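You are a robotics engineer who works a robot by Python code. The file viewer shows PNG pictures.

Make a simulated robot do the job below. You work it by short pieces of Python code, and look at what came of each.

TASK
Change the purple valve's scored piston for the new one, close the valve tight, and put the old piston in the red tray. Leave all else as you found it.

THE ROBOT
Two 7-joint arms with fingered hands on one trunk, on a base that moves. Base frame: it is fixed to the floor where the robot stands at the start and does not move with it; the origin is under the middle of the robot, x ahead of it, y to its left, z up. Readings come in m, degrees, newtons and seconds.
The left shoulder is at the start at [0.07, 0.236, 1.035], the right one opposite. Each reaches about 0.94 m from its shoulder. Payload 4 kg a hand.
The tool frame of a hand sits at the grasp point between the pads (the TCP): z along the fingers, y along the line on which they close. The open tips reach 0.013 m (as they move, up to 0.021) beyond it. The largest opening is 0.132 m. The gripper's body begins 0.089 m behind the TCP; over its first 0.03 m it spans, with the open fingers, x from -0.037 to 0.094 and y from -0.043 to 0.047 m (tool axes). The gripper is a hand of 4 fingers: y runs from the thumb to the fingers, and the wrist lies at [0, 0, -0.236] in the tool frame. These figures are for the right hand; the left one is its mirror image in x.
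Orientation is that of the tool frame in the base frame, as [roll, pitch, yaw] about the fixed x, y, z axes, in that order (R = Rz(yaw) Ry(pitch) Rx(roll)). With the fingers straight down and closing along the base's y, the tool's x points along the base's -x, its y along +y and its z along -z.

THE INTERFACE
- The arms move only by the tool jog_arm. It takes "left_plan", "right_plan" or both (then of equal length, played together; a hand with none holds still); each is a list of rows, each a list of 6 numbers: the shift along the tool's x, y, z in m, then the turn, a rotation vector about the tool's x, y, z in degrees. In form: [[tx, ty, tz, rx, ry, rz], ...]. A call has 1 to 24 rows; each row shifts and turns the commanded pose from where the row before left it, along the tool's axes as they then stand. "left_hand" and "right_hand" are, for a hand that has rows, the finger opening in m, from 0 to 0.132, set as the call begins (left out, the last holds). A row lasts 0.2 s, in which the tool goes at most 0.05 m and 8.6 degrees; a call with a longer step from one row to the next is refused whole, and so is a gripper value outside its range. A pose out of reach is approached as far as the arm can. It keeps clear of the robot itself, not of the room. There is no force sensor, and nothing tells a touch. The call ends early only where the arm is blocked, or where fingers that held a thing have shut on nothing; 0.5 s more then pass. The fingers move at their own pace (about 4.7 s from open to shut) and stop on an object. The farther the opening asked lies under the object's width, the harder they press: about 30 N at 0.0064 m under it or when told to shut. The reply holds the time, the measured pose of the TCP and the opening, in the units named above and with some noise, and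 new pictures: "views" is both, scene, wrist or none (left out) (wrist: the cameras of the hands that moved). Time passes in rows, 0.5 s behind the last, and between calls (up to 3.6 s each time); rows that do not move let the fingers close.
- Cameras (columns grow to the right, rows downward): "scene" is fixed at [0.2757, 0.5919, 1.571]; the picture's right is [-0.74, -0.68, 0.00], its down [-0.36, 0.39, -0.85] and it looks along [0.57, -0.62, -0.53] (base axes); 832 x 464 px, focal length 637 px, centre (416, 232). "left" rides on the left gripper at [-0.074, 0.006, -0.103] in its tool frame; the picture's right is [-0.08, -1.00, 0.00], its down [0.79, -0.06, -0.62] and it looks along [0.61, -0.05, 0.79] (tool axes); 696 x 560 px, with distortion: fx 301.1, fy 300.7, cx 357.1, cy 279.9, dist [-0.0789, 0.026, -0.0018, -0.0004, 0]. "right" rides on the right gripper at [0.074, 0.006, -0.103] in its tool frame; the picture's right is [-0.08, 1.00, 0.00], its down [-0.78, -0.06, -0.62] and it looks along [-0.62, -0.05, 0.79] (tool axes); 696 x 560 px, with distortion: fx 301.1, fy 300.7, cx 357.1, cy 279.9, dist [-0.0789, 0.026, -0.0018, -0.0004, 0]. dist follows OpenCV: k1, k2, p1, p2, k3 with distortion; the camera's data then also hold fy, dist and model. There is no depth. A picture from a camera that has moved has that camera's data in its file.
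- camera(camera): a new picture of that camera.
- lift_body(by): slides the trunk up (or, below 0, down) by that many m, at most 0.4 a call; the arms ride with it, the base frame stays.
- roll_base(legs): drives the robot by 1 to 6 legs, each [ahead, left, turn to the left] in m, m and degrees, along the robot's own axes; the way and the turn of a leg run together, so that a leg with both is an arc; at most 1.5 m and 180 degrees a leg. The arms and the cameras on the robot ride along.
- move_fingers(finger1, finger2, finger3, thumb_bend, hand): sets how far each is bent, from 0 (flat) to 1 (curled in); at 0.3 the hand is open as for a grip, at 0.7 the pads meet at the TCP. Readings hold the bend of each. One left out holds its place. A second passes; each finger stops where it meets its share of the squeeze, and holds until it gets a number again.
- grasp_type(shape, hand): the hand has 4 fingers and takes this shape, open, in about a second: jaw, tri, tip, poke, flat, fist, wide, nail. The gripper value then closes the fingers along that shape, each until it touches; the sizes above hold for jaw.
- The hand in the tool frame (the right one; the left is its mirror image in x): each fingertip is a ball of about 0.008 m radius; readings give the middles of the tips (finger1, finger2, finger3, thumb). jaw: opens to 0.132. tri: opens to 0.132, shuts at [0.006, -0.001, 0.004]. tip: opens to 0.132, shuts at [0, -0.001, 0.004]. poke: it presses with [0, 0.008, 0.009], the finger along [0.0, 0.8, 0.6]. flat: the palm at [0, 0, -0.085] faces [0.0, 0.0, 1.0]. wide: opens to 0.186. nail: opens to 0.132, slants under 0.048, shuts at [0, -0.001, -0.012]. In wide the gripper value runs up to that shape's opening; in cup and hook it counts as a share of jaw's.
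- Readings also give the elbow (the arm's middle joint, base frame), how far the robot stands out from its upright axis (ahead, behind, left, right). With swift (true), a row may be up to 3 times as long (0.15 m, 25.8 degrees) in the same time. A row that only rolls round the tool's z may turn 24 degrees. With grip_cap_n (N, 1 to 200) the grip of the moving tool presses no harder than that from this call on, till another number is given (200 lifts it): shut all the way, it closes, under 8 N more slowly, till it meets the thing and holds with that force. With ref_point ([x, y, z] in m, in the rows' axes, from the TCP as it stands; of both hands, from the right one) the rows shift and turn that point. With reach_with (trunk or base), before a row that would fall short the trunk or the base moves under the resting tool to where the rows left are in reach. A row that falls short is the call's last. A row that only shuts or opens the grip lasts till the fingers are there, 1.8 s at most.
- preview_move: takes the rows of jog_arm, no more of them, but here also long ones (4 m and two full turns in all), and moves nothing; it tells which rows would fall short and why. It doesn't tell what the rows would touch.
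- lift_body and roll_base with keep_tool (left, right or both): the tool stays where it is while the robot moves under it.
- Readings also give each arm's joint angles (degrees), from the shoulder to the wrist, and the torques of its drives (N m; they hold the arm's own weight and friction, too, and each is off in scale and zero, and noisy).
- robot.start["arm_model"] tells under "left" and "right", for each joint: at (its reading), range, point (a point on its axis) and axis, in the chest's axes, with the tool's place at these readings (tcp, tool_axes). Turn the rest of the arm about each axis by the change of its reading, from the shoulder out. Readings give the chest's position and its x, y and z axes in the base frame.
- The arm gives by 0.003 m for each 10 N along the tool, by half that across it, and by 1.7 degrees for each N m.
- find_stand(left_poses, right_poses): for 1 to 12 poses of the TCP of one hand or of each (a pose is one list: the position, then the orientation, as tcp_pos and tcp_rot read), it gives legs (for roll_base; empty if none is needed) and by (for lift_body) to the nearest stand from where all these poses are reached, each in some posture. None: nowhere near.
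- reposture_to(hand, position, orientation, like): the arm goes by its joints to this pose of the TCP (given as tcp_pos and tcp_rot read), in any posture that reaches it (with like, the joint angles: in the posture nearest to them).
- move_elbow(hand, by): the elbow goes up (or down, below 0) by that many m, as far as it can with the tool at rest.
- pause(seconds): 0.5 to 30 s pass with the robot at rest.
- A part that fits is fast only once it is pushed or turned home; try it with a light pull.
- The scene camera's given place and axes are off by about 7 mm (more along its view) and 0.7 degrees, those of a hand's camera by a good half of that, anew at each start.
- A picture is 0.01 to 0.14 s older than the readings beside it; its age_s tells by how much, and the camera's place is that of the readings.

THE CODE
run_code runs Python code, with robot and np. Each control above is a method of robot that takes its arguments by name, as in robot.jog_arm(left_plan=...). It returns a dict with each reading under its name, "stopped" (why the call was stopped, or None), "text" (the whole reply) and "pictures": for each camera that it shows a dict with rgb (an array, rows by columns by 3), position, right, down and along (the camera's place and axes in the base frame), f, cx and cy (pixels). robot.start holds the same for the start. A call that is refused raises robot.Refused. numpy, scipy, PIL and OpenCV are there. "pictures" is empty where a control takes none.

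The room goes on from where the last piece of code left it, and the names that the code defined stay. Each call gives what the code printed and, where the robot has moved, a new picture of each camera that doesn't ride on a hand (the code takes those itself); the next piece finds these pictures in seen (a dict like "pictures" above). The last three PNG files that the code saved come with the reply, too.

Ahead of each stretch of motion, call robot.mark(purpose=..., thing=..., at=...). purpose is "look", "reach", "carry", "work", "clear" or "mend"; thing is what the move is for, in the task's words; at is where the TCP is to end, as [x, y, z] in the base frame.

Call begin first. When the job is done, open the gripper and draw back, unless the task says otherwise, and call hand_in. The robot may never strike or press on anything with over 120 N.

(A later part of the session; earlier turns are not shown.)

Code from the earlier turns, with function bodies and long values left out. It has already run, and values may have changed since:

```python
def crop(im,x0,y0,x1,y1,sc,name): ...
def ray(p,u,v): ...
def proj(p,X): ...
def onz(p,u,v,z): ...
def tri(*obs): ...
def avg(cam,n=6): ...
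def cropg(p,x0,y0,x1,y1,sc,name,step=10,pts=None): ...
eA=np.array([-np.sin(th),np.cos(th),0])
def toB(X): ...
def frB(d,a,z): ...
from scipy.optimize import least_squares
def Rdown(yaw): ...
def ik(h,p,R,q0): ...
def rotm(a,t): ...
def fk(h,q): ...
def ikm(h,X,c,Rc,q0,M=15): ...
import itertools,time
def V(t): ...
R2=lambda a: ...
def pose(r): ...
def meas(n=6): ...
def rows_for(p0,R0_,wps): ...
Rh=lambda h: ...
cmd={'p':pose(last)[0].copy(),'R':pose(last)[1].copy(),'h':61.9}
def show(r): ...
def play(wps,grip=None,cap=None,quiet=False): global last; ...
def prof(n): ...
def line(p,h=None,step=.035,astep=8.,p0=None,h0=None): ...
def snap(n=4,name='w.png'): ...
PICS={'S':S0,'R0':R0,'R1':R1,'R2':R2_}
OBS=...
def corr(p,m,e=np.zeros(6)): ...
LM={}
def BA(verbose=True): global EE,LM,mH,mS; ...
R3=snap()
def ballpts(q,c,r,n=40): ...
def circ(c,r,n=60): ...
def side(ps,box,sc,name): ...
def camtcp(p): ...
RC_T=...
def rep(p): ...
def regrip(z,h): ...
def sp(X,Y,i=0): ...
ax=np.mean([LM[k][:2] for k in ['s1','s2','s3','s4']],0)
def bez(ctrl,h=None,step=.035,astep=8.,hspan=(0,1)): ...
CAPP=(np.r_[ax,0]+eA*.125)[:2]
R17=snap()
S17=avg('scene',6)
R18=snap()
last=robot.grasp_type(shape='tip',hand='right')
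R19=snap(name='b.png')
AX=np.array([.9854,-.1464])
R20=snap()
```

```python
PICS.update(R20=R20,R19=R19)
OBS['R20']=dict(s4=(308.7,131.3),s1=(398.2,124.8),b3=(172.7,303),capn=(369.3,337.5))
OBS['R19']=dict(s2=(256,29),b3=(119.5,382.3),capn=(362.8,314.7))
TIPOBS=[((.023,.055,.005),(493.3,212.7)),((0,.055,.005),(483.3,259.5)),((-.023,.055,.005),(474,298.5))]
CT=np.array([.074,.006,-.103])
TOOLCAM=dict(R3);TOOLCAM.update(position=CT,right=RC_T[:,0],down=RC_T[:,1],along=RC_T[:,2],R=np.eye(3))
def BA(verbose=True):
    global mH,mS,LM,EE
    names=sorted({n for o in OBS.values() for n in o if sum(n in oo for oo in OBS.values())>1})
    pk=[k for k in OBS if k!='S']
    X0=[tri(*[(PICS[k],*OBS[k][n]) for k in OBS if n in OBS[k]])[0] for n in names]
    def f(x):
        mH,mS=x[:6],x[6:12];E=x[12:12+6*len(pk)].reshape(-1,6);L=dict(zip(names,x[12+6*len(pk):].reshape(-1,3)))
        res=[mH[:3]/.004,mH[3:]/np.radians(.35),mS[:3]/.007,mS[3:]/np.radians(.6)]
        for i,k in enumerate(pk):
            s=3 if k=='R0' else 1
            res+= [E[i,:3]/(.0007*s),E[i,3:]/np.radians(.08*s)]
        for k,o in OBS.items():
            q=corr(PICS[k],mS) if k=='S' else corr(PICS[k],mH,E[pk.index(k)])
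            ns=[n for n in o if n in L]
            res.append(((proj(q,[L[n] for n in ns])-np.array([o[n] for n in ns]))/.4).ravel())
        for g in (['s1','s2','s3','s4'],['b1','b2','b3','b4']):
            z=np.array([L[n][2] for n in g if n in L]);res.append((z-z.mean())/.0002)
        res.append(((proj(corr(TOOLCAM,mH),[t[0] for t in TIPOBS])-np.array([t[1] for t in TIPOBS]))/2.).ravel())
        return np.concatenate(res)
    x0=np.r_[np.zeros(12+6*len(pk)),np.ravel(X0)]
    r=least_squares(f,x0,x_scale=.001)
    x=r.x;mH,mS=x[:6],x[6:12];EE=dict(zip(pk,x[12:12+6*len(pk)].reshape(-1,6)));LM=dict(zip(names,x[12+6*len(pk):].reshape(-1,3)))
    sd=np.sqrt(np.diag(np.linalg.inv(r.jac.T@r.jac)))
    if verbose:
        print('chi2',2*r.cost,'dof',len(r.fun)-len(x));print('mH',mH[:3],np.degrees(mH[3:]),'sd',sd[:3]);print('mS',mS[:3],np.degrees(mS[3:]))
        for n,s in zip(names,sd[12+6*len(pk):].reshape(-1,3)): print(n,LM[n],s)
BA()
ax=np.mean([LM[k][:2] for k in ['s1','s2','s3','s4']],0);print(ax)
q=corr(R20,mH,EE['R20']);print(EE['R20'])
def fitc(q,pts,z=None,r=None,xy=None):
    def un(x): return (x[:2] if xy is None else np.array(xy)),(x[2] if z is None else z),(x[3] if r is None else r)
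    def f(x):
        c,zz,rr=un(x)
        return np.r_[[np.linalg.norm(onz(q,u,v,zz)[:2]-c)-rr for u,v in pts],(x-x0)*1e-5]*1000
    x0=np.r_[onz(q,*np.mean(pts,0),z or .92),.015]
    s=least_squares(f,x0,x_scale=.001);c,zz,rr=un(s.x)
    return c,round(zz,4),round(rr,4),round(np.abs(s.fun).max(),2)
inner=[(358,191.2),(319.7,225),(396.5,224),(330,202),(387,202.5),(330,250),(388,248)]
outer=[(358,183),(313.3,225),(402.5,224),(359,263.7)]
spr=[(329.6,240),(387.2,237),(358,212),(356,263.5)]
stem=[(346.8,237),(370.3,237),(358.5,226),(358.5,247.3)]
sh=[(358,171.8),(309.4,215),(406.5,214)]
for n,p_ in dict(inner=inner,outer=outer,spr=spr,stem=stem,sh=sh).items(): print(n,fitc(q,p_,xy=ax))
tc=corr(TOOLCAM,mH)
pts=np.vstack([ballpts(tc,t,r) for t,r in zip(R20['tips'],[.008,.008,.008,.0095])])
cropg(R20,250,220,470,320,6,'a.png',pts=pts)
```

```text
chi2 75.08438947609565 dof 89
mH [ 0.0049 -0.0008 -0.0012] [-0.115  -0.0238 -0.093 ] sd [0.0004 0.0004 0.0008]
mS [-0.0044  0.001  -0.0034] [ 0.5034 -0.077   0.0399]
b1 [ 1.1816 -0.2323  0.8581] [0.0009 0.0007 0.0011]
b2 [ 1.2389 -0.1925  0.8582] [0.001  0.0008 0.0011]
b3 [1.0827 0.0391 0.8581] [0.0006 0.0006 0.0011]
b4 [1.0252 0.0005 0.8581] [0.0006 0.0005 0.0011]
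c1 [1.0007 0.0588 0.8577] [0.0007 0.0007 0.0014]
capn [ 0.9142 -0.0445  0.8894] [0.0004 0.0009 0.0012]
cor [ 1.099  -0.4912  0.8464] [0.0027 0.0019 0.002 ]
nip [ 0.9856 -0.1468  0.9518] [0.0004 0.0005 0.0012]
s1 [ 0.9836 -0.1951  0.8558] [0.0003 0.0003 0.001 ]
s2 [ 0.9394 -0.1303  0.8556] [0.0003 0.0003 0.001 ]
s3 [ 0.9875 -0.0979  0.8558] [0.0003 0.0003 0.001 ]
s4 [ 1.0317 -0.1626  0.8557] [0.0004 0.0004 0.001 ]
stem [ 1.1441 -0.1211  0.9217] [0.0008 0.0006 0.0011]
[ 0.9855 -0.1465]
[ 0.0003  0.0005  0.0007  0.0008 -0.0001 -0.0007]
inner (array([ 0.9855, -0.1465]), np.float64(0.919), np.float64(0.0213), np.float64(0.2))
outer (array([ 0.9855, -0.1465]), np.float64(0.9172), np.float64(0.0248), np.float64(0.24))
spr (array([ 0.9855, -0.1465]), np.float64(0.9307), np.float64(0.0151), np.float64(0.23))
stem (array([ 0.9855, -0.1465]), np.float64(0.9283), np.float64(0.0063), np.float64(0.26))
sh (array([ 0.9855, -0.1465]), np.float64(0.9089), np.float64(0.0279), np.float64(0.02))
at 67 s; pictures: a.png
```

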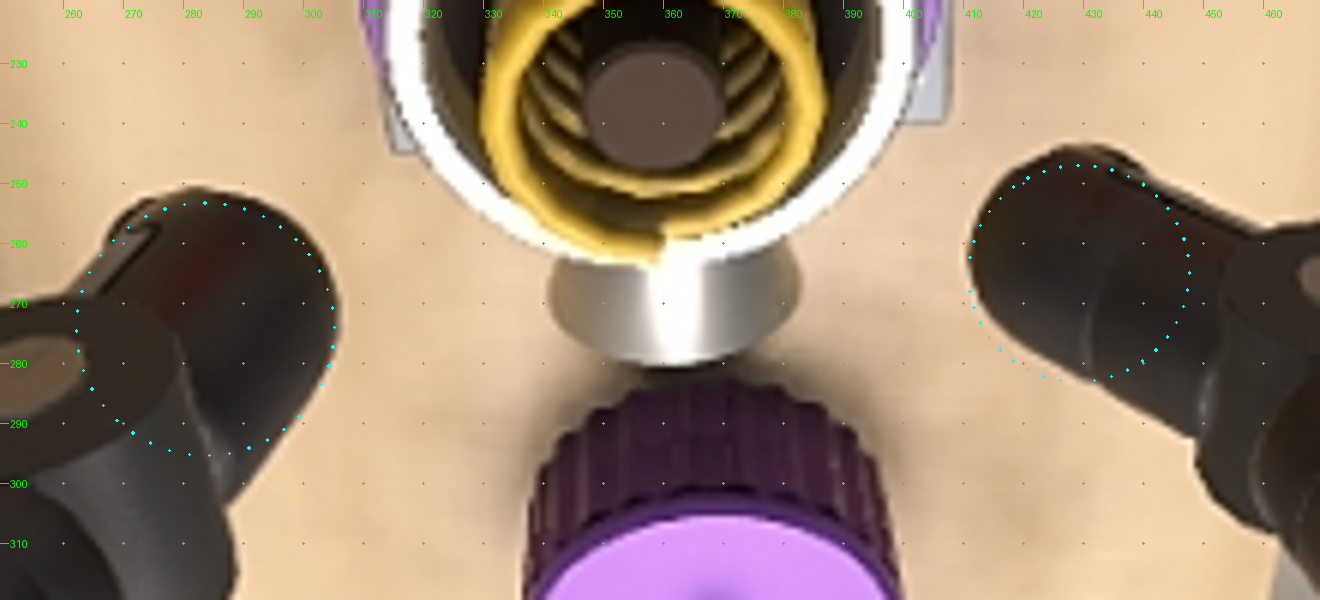

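```python
AX=np.array([.9853,-.1462])
play(line([*AX,.9322],step=.01),grip=.04)
R21=snap(name=None);rep(R21)
play([(cmd['p'],cmd['h'])],grip=0.0,cap=8)
print(last['right_fingertips'])
R22=snap();rep(R22)
side([R21,R22],(270,170,450,330),4,'a.png')
```

```text
t 68.6 stop None pos [0.9868, -0.1481, 0.9346] rot [180.0, -0.3, -55.6] w 0.0397 
 q [-8.4, 128.0, -23.7, 112.1, -45.7, 23.1, -36.4] tq [8.22, 14.36, 5.03, -2.45, 0.04, 0.39, 0.04] 
 bend [0.05, 0.6, 0.02, 0.58] elbowB [-0.1262  0.2787  1.4134] cmd [ 0.9853 -0.1462  0.9322] 124.5 chest z 1.216
camtcp [ 0.989  -0.1467  0.9348] [-179.9806   -0.1698  -55.4561] err [ 0.0037 -0.0005  0.0026]
t 71.1 stop None pos [0.9869, -0.1453, 0.9333] rot [-180.0, -0.2, -55.5] w 0.0271 
 q [-8.2, 127.8, -23.9, 112.3, -45.6, 22.7, -36.3] tq [9.29, 15.04, 4.54, -2.44, -0.24, 0.26, 0.04] 
 bend [0.1, 0.62, 0.12, 0.63] elbowB [-0.1258  0.2779  1.4121] cmd [ 0.9853 -0.1462  0.9322] 124.5 chest z 1.2159
[[0.0229, 0.094, -0.0039], [-0.0005, 0.0208, 0.0044], [-0.0229, 0.0925, -0.0053], [0.0002, -0.0217, 0.0033]]
camtcp [ 0.9883 -0.1464  0.9341] [-179.8211   -0.1558  -55.5085] err [ 0.003  -0.0002  0.0019]
at 71 s; pictures: scene, w.png, a.png
```

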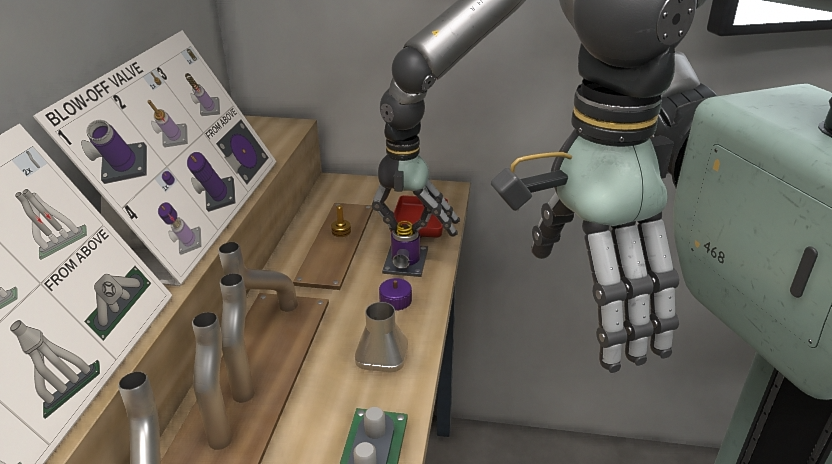

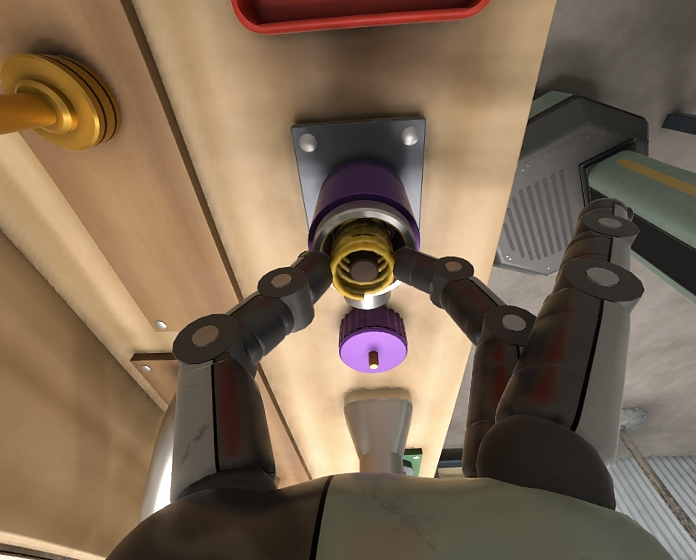

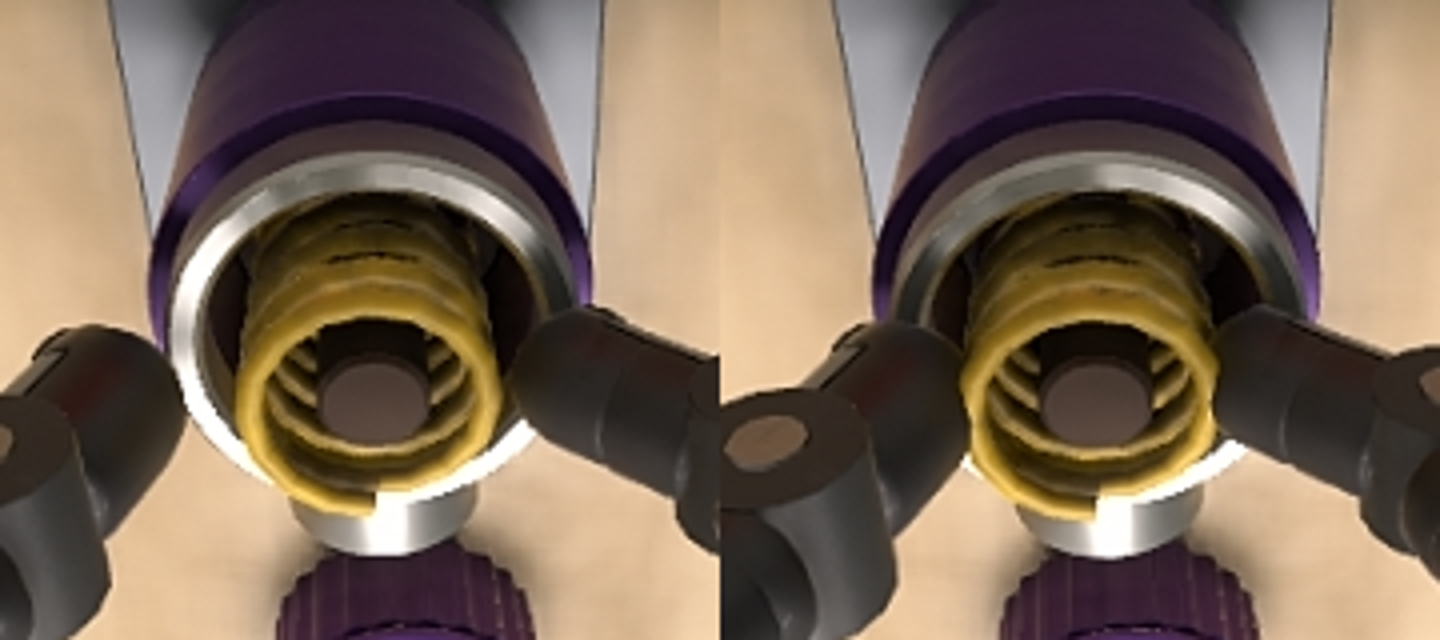

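```python
print(toB(LM['b4']),toB(LM['b3']),toB(LM['stem']),toB(LM['b1']))
SPP=frB(.245,.395,0)[:2]
robot.mark(purpose='carry',thing="valve's spring",at=[*SPP.tolist(),.909])
play(line([*AX,.996],step=.01))
print(last['right_fingertips'])
R23=snap();rep(R23)
cropg(R23,290,110,430,310,5,'a.png')
S23=avg('scene',6);cropg(S23,370,175,445,285,9,'b.png')
```

```text
[0.22   0.4573 0.8581] [0.2892 0.4566 0.8581] [0.249  0.2898 0.9217] [0.217  0.1769 0.8581]
t 73.2 stop None pos [0.9871, -0.1466, 0.995] rot [179.9, -0.1, -55.5] w 0.0263 
 q [-2.2, 134.1, -24.4, 112.8, -48.1, 30.7, -36.9] tq [9.52, 17.11, 5.24, -5.2, -0.2, 0.2, 0.1] 
 bend [0.17, 0.62, 0.25, 0.63] elbowB [-0.1539  0.2904  1.4474] cmd [ 0.9853 -0.1462  0.996 ] 124.5 chest z 1.215
[[0.0235, 0.0852, 0.0008], [-0.0005, 0.0214, 0.005], [-0.0226, 0.0789, 0.0037], [0.0002, -0.0217, 0.0033]]
camtcp [ 0.9866 -0.1467  0.9957] [-179.9619   -0.0737  -55.5005] err [ 0.0013 -0.0005 -0.0003]
at 73 s; pictures: scene, w.png, a.png, b.png
```

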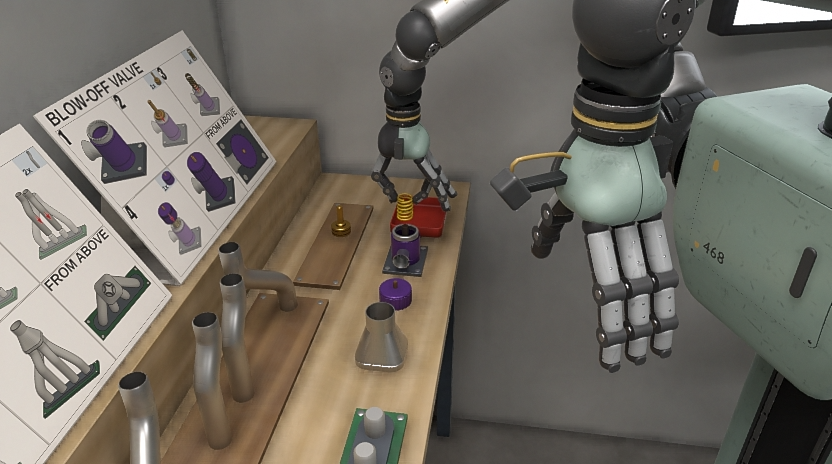

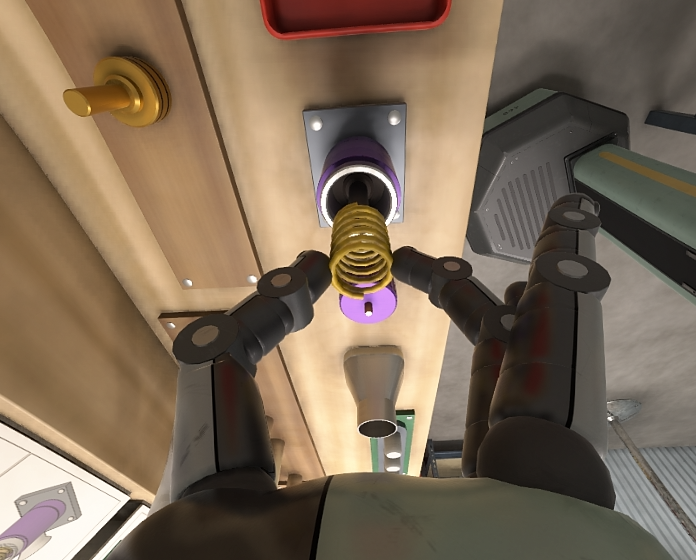

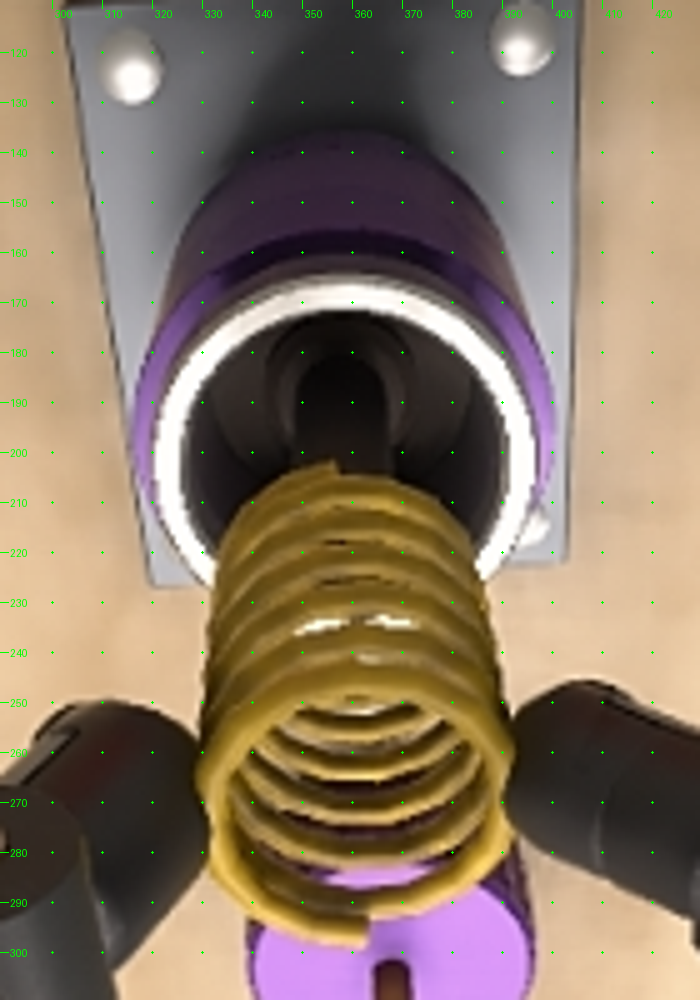

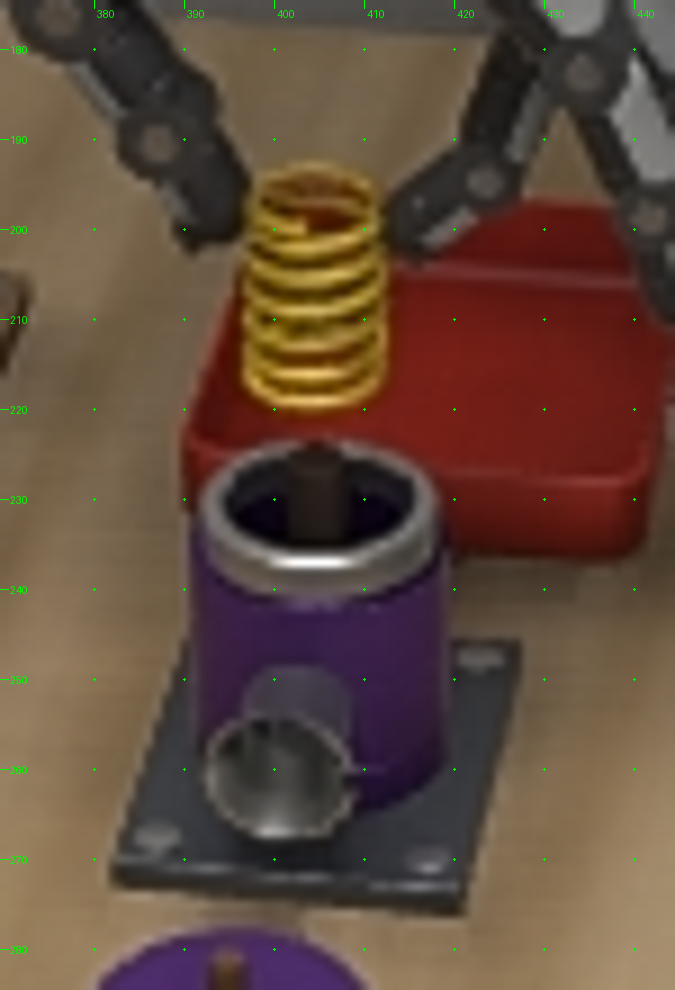

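```python
q=corr(R23,mH);qs=corr(S23,mS)
print('top',fitc(q,[(329,266),(392.5,260),(359,241.5),(360,298.5)],r=.015))
print('bot',fitc(q,[(357,202),(333,224),(386,222),(340,209.5),(376,208.5)],r=.015))
print(tri((q,360.5,271),(qs,404.5,196.7)),tri((q,359.5,226),(qs,404.3,216)))
PICS.update(R23=R23);OBS['R23']=dict(s4=(316.3,123.7),s1=(393.6,118),b3=(188.3,282.3),b4=(252,280.7),stem=(76.5,102.5))
BA()
print(camtcp(R23)[0]+EE['R23'][:3])
q=corr(R23,mH,EE['R23']);qs=corr(S23,mS)
print(tri((q,360.5,271),(qs,404.5,196.7)),tri((q,359.5,226),(qs,404.3,216)))
print(tri((q,358.5,200.5),(qs,404.7,230)))
```

```text
top (array([ 0.9855, -0.1478]), np.float64(0.9944), 0.015, np.float64(0.62))
bot (array([ 0.9849, -0.1453]), np.float64(0.9487), 0.015, np.float64(0.44))
(array([ 0.9851, -0.1466,  0.9917]), [0.0003, 0.0003]) (array([ 0.9857, -0.1465,  0.9499]), [0.0003, 0.0003])
chi2 135.1328605745511 dof 99
mH [ 0.0044 -0.0008 -0.001 ] [-0.1208  0.0982 -0.1026] sd [0.0004 0.0004 0.0008]
mS [-0.0037  0.0001 -0.0027] [0.4583 0.0375 0.1299]
b1 [ 1.1813 -0.2319  0.8584] [0.0009 0.0007 0.0011]
b2 [ 1.2386 -0.192   0.8585] [0.0009 0.0008 0.0011]
b3 [1.0824 0.0389 0.8583] [0.0006 0.0006 0.0011]
b4 [1.0248 0.0007 0.8585] [0.0005 0.0005 0.0011]
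c1 [1.0005 0.0588 0.8578] [0.0007 0.0007 0.0013]
capn [ 0.9142 -0.0447  0.8897] [0.0004 0.0009 0.0012]
cor [ 1.0996 -0.4908  0.8466] [0.0027 0.0019 0.002 ]
nip [ 0.9858 -0.1467  0.9522] [0.0004 0.0005 0.0012]
s1 [ 0.9835 -0.195   0.8561] [0.0003 0.0003 0.001 ]
s2 [ 0.9395 -0.1304  0.8559] [0.0003 0.0003 0.001 ]
s3 [ 0.9874 -0.0978  0.8561] [0.0003 0.0003 0.001 ]
s4 [ 1.0312 -0.1625  0.8561] [0.0003 0.0003 0.001 ]
stem [ 1.1473 -0.1217  0.9193] [0.0006 0.0005 0.001 ]
[ 0.9866 -0.1468  0.9947]
(array([ 0.9856, -0.1472,  0.9915]), [0.0001, 0.0001]) (array([ 0.9862, -0.147 ,  0.9497]), [0.0006, 0.0006])
(array([ 0.9871, -0.1481,  0.9177]), [0.0004, 0.0004])
at 73 s; pictures: none, as the robot has not moved
```

```python
SPP=frB(.255,.415,0)[:2]
robot.mark(purpose='carry',thing="valve's spring",at=[*SPP.tolist(),.904])
w=bez([[*SPP,1.0],[*SPP,.99],[*SPP,.915]],step=.028)
w+=[(np.array([*SPP,z]),124.5) for z in (.909,.9055,.9035)]
play(w)
print(last['right_fingertips'])
R24=snap();rep(R24)
side([R23,R24],(270,170,450,330),4,'a.png')
S24=avg('scene',6);cropg(S24,290,195,400,285,9,'b.png')
```

```text
t 76.1 stop None pos [1.0788, -0.0153, 0.9044] rot [-180.0, -0.1, -55.6] w 0.0264 
 q [-47.1, 134.2, 3.4, 79.8, -41.0, 36.0, -34.6] tq [17.0, 10.76, 4.27, -4.84, -0.11, 0.37, -0.01] 
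 bend [0.16, 0.63, 0.27, 0.63] elbowB [-0.0166  0.3765  1.3582] cmd [ 1.0781 -0.0146  0.9035] 124.5 chest z 1.2141
[[0.0227, 0.0865, -0.0004], [-0.0004, 0.0195, 0.0045], [-0.0232, 0.0784, 0.0034], [0.0002, -0.0217, 0.0033]]
camtcp [ 1.0796 -0.0148  0.9043] [-179.8017   -0.1156  -55.626 ] err [ 0.0015 -0.0002  0.0008]
at 76 s; pictures: scene, w.png, a.png, b.png
```

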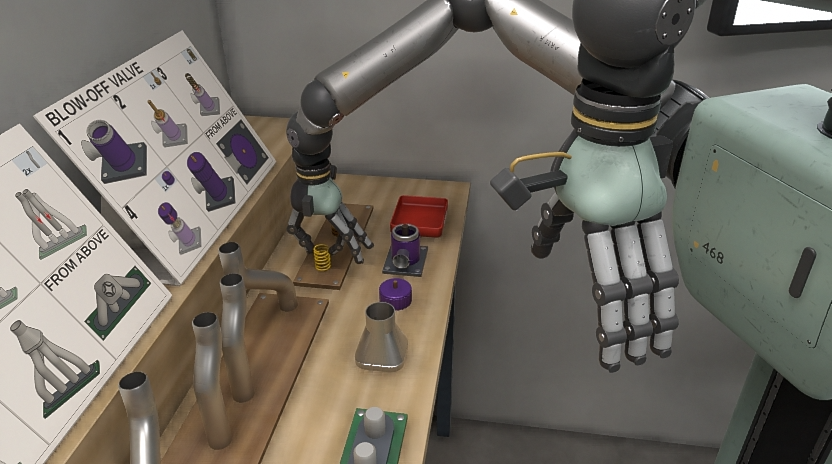

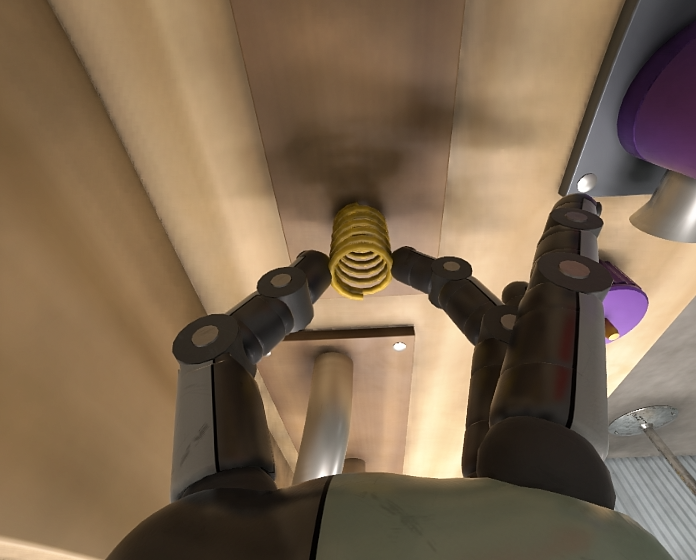

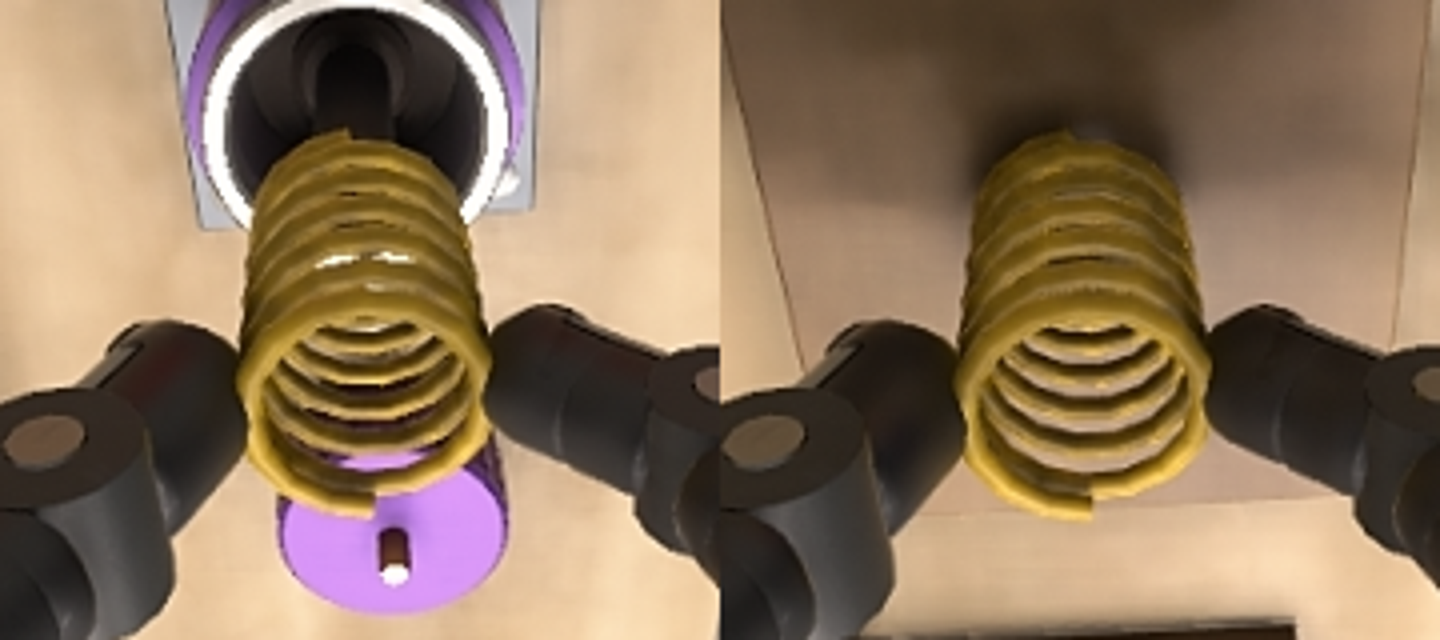

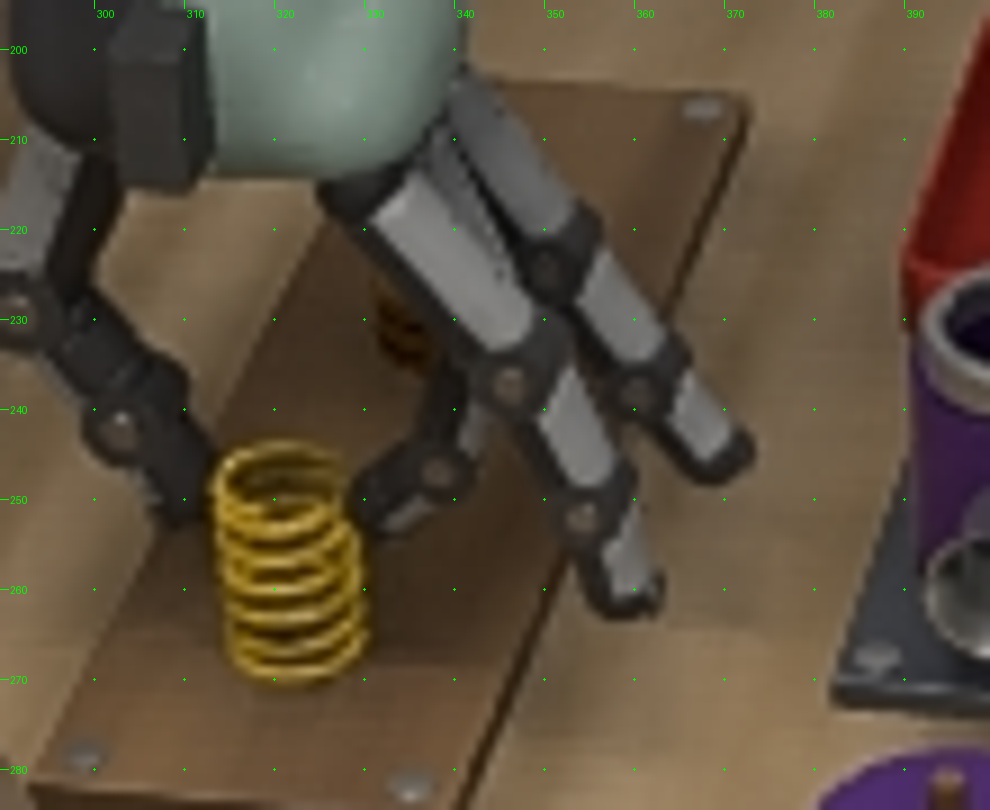

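```python
qs=corr(S24,mS)
for z in [.855,.857,.859,.861]: print(z,proj(qs,circ([1.0785,-.015,z],.015))[:,1].max())
for z in [.945,.947,.949,.951]: print(z,proj(qs,circ([.986,-.1468,z],.015))[:,1].max())
print(proj(qs,[LM['b3'],LM['b4']]))
```

```text
0.855 272.74198772074044
0.857 271.8876423073304
0.859 271.03177521837154
0.861 270.1743823848531
0.945 222.49282289684623
0.947 221.57872748645474
0.949 220.66297671846212
0.951 219.74556609220218
[[299.2324 278.3767]
 [335.1846 281.6483]]
at 76 s; pictures: none, as the robot has not moved
```

```python
play([(np.array([*SPP,.901]),124.5)])
R25=snap(name=None);rep(R25)
robot.mark(purpose='clear',thing="valve's spring",at=[*SPP.tolist(),.95])
play([(cmd['p'],cmd['h'])],grip=.044)
R26=snap();rep(R26)
side([R24,R25,R26],(290,180,430,320),3.5,'a.png')
```

```text
t 76.6 stop None pos [1.0799, -0.015, 0.9033] rot [-179.9, -0.1, -55.6] w 0.0267 
 q [-47.3, 134.2, 3.5, 79.7, -40.8, 35.9, -34.5] tq [15.43, 9.87, 4.04, -3.92, 0.01, 0.44, 0.0] 
 bend [0.16, 0.63, 0.27, 0.63] elbowB [-0.0154  0.3768  1.3573] cmd [ 1.0781 -0.0146  0.901 ] 124.5 chest z 1.2142
camtcp [ 1.0788 -0.0155  0.9034] [-179.7333   -0.0462  -55.5444] err [ 0.0007 -0.001   0.0024]
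t 78.3 stop None pos [1.0789, -0.0153, 0.9004] rot [179.9, 0.0, -55.6] w 0.0432 
 q [-47.5, 134.1, 3.5, 79.8, -40.7, 35.8, -34.4] tq [18.4, 12.45, 4.71, -5.68, -0.23, 0.13, 0.05] 
 bend [0.02, 0.57, 0.03, 0.57] elbowB [-0.0138  0.3752  1.3565] cmd [ 1.0781 -0.0146  0.901 ] 124.5 chest z 1.2141
camtcp [ 1.079  -0.0149  0.9005] [-179.9302   -0.0122  -55.5649] err [ 0.0009 -0.0003 -0.0005]
at 78 s; pictures: scene, w.png, a.png
```

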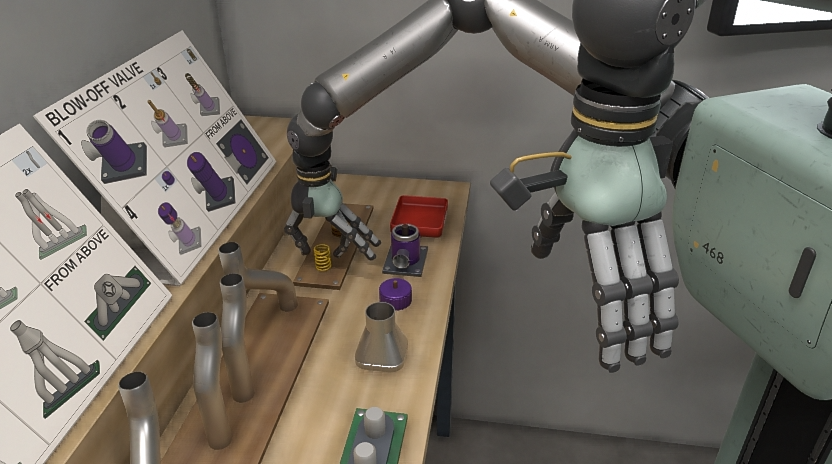

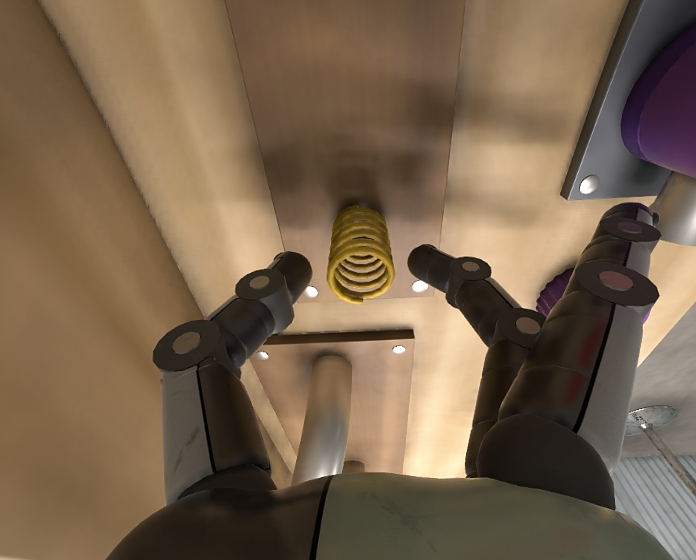

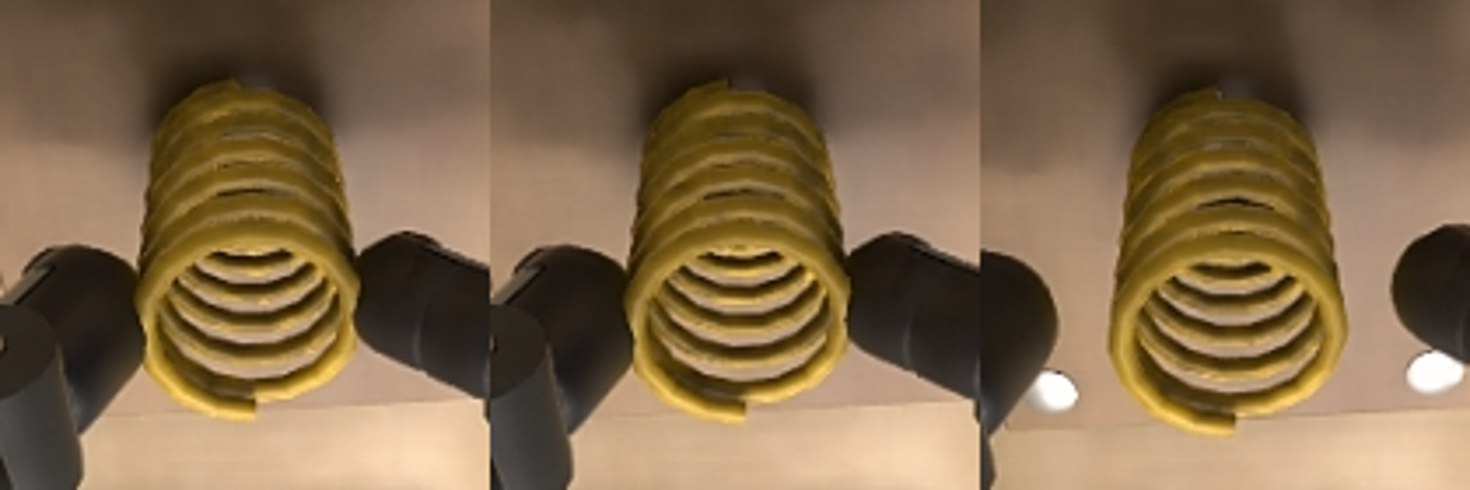

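```python
robot.mark(purpose='reach',thing="old scored piston",at=[*AX.tolist(),.931])
play(bez([[*SPP,.975],[*SPP,.985],[*AX,.985],[*AX,.952]],step=.028))
R27=snap();rep(R27)
cropg(R27,280,110,440,290,6,'a.png')
from scipy.ndimage import map_coordinates,gaussian_filter
def edgefit(p,circs,x0,dims=(0,1,2),span=.003,show_=None):
    """find shift x of a set of horizontal circles (centre,r,a0,a1) that best lies on edges in picture p (corrected cam)"""
    g=[gaussian_filter(p['rgb'][...,c].astype(float),.7) for c in range(3)]
    Pin=[];Pout=[]
    for c,r,a0,a1,n in circs:
        t=np.radians(np.linspace(a0,a1,n));u=np.stack([np.cos(t),np.sin(t),0*t],1)
        Pin.append(np.array(c)+(r-.0005)*u);Pout.append(np.array(c)+(r+.0005)*u)
    Pin=np.vstack(Pin);Pout=np.vstack(Pout)
    def sc(x):
        a=proj(p,Pin+x);b=proj(p,Pout+x)
        d=np.sqrt(sum((map_coordinates(gg,a[:,::-1].T,order=1)-map_coordinates(gg,b[:,::-1].T,order=1))**2 for gg in g))
        return np.sqrt(d).mean()
    x=np.array(x0,float)
    for s,n in [(span,7),(span/3,5),(span/8,5)]:
        gr=[np.linspace(-s,s,n) if i in dims else [0] for i in range(3)]
        cands=[x+np.array(v) for v in itertools.product(*gr)]
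        x=max(cands,key=sc)
    return x,proj(p,(Pin+Pout)/2+x)
VX=np.array([.9855,-.1465])
def valvefit(p,arcs=180):
    q=corr(p,mH);hb=p['cmd']['h']+180
    cs=[([*VX,.919],.0213,hb-arcs,hb+arcs,50),([*VX,.9089],.0279,hb-min(arcs,85),hb+min(arcs,85),30),([.9836,-.1951,.8558],.005,0,345,24),([1.0317,-.1626,.8557],.005,0,345,24)]
    x,pts=edgefit(q,cs,np.zeros(3))
    return camtcp(p)[0]-x,pts
for p in [R20,R21,R22,R27]:
    t_,pts=valvefit(p,180 if p is R27 else 70);print(t_,t_-p['cmd']['p'])
cropg(R27,280,110,440,290,6,'a.png',pts=pts)
```

```text
t 80.7 stop None pos [0.9846, -0.144, 0.9518] rot [179.9, 0.0, -55.6] w 0.0432 
 q [-4.1, 126.9, -22.9, 112.7, -50.6, 23.8, -37.5] tq [9.57, 17.89, 6.5, -3.25, -0.23, 0.03, 0.07] 
 bend [0.01, 0.57, 0.0, 0.57] elbowB [-0.1369  0.2701  1.4098] cmd [ 0.9853 -0.1462  0.952 ] 124.5 chest z 1.2144
camtcp [ 0.986  -0.1462  0.9506] [-179.8478   -0.0175  -55.5748] err [ 0.0007 -0.     -0.0014]
[ 0.9865 -0.1476  0.9642] [ 0.0011 -0.0012  0.0022]
[ 0.988  -0.1464  0.9337] [ 0.0027 -0.0002  0.0015]
[ 0.9883 -0.1456  0.9325] [0.003  0.0006 0.0003]
[ 0.986  -0.146   0.9512] [ 0.0007  0.0002 -0.0008]
at 81 s; pictures: scene, w.png, a.png
```

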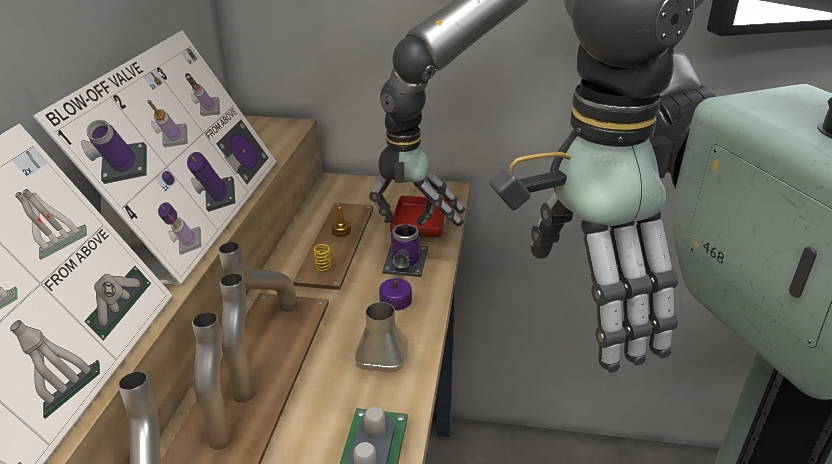

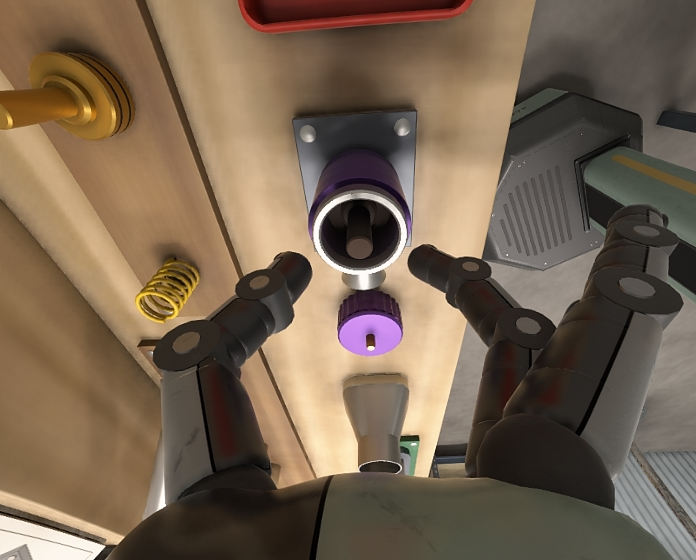

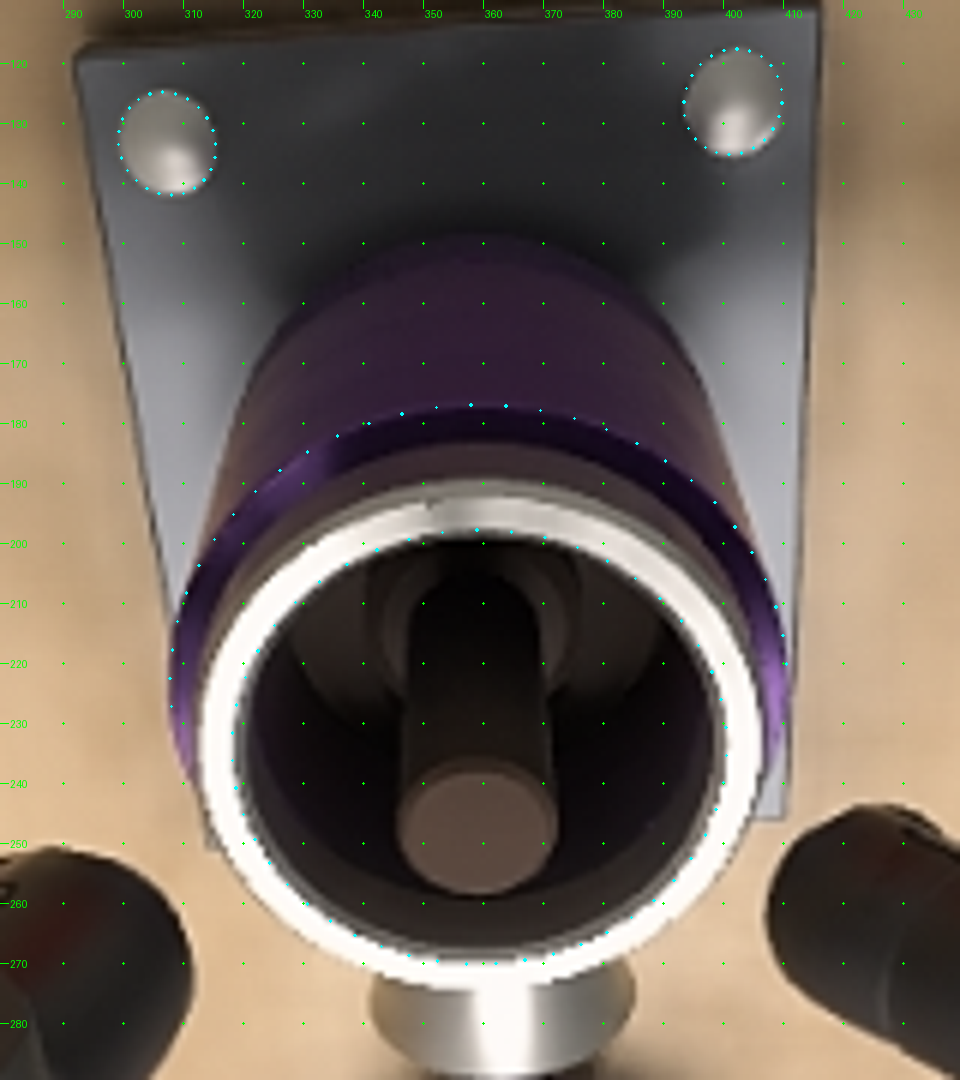

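```python
AX=np.array([.985,-.1464])
play(line([*AX,.9312],step=.005),grip=.019)
R28=snap(name=None);rep(R28);print(valvefit(R28,70)[0],last['right_fingertips'])
play([(cmd['p'],cmd['h'])],grip=0.0,cap=12)
R29=snap();rep(R29);print(valvefit(R29,70)[0],last['right_fingertips'])
side([R28,R29],(270,170,450,330),4,'a.png')
S29=avg('scene',6);cropg(S29,370,195,445,275,11,'b.png')
```

```text
t 82.6 stop None pos [0.9855, -0.1471, 0.9301] rot [-179.9, 0.0, -55.5] w 0.0181 
 q [-5.9, 124.8, -23.3, 112.5, -49.5, 21.2, -37.7] tq [8.72, 17.71, 6.14, -4.19, 0.01, -0.24, 0.01] 
 bend [0.1, 0.69, 0.12, 0.65] elbowB [-0.1301  0.2657  1.3999] cmd [ 0.985  -0.1464  0.9312] 124.5 chest z 1.2147
camtcp [ 0.9864 -0.1487  0.9308] [-179.7346    0.0095  -55.4564] err [ 0.0014 -0.0023 -0.0004]
[ 0.9859 -0.1477  0.9303] [[0.0223, 0.0935, -0.0046], [-0.0003, 0.0106, 0.0032], [-0.0235, 0.0909, -0.0029], [0.0006, -0.015, 0.0026]]
t 83.5 stop None pos [0.9858, -0.147, 0.93] rot [179.9, 0.1, -55.6] w 0.0149 
 q [-6.1, 124.8, -23.2, 112.3, -49.5, 21.3, -37.7] tq [9.93, 18.09, 6.19, -3.71, -0.11, 0.1, 0.07] 
 bend [0.14, 0.69, 0.15, 0.65] elbowB [-0.1277  0.2663  1.3983] cmd [ 0.985  -0.1464  0.9312] 124.5 chest z 1.2148
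camtcp [ 0.9867 -0.1486  0.9307] [-179.8731   -0.0296  -55.4618] err [ 0.0017 -0.0022 -0.0005]
[ 0.9865 -0.1484  0.9308] [[0.0234, 0.0907, -0.003], [0.0003, 0.0105, 0.0038], [-0.0233, 0.0867, 0.0005], [-0.0002, -0.0134, 0.0018]]
at 83 s; pictures: scene, w.png, a.png, b.png
```

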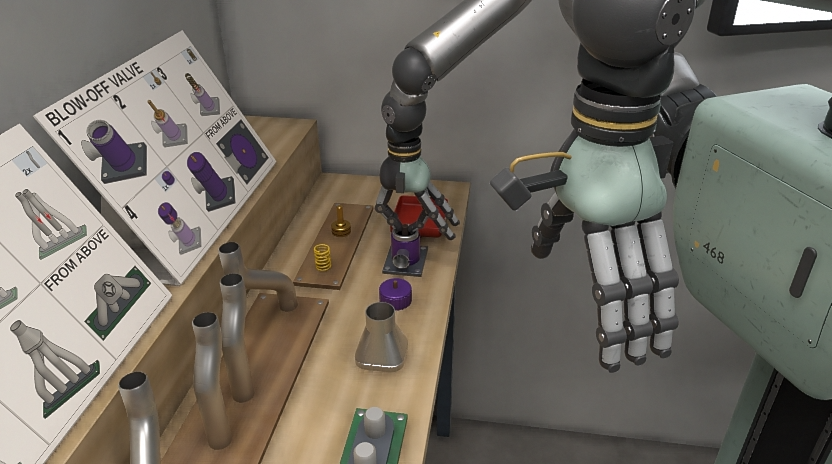

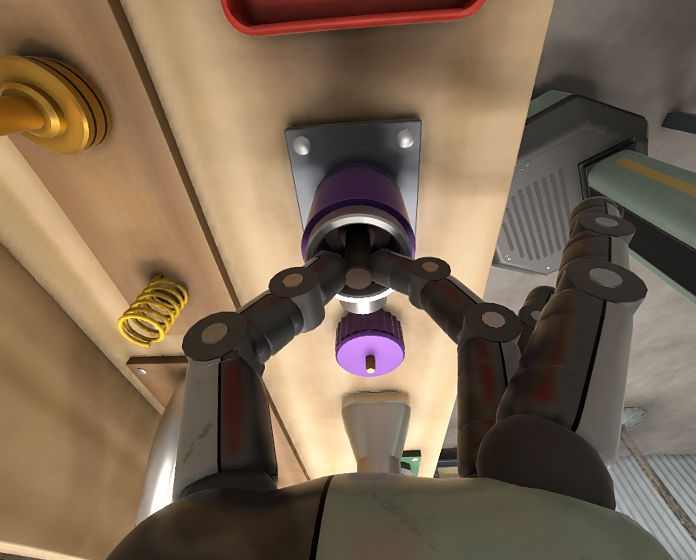

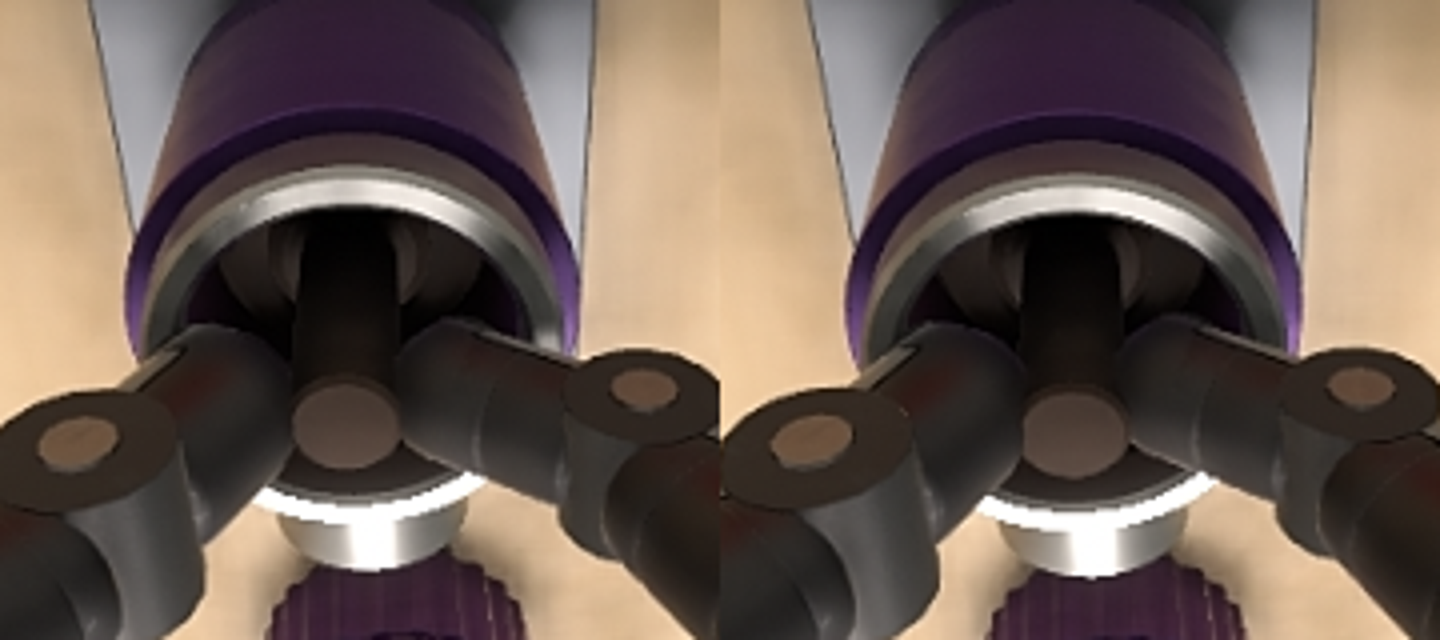

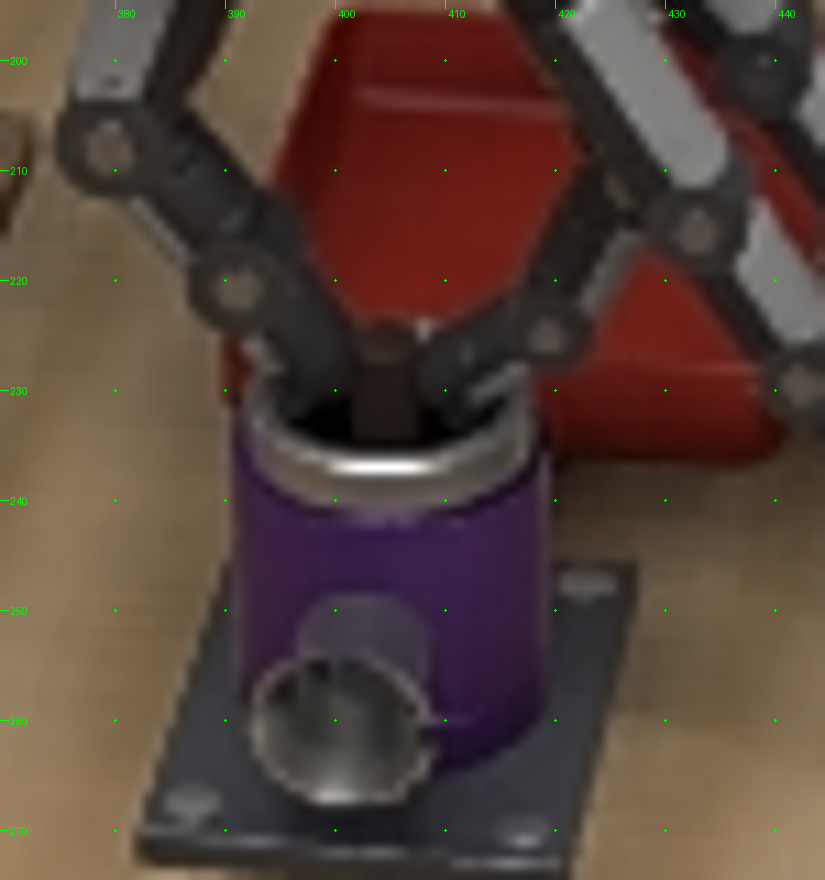

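```python
TRAYP=frB(.10,.205,0)[:2]
robot.mark(purpose='carry',thing="old scored piston",at=[*TRAYP.tolist(),.915])
play(line([*AX,.962],step=.007))
R30=snap();rep(R30);print(valvefit(R30,70)[0],last['right_fingertips'])
side([R29,R30],(270,170,450,330),4,'a.png')
S30=avg('scene',6);cropg(S30,370,185,455,275,10,'b.png')
```

```text
t 85.3 stop None pos [0.9849, -0.1469, 0.9615] rot [179.9, 0.0, -55.6] w 0.0103 
 q [-2.9, 127.6, -23.0, 112.9, -51.4, 24.8, -37.7] tq [10.78, 18.19, 6.57, -3.89, -0.07, 0.12, 0.04] 
 bend [0.26, 0.68, 0.25, 0.66] elbowB [-0.1435  0.2728  1.4169] cmd [ 0.985  -0.1464  0.962 ] 124.5 chest z 1.2145
camtcp [ 0.9846 -0.1459  0.9621] [-179.9105   -0.1187  -55.6022] err [-0.0004  0.0005  0.0001]
[ 0.9854 -0.1467  0.9602] [[0.0224, 0.0798, 0.0035], [-0.0001, 0.0106, 0.0054], [-0.0234, 0.0779, 0.0034], [0.0001, -0.0135, 0.0034]]
at 85 s; pictures: scene, w.png, a.png, b.png
```

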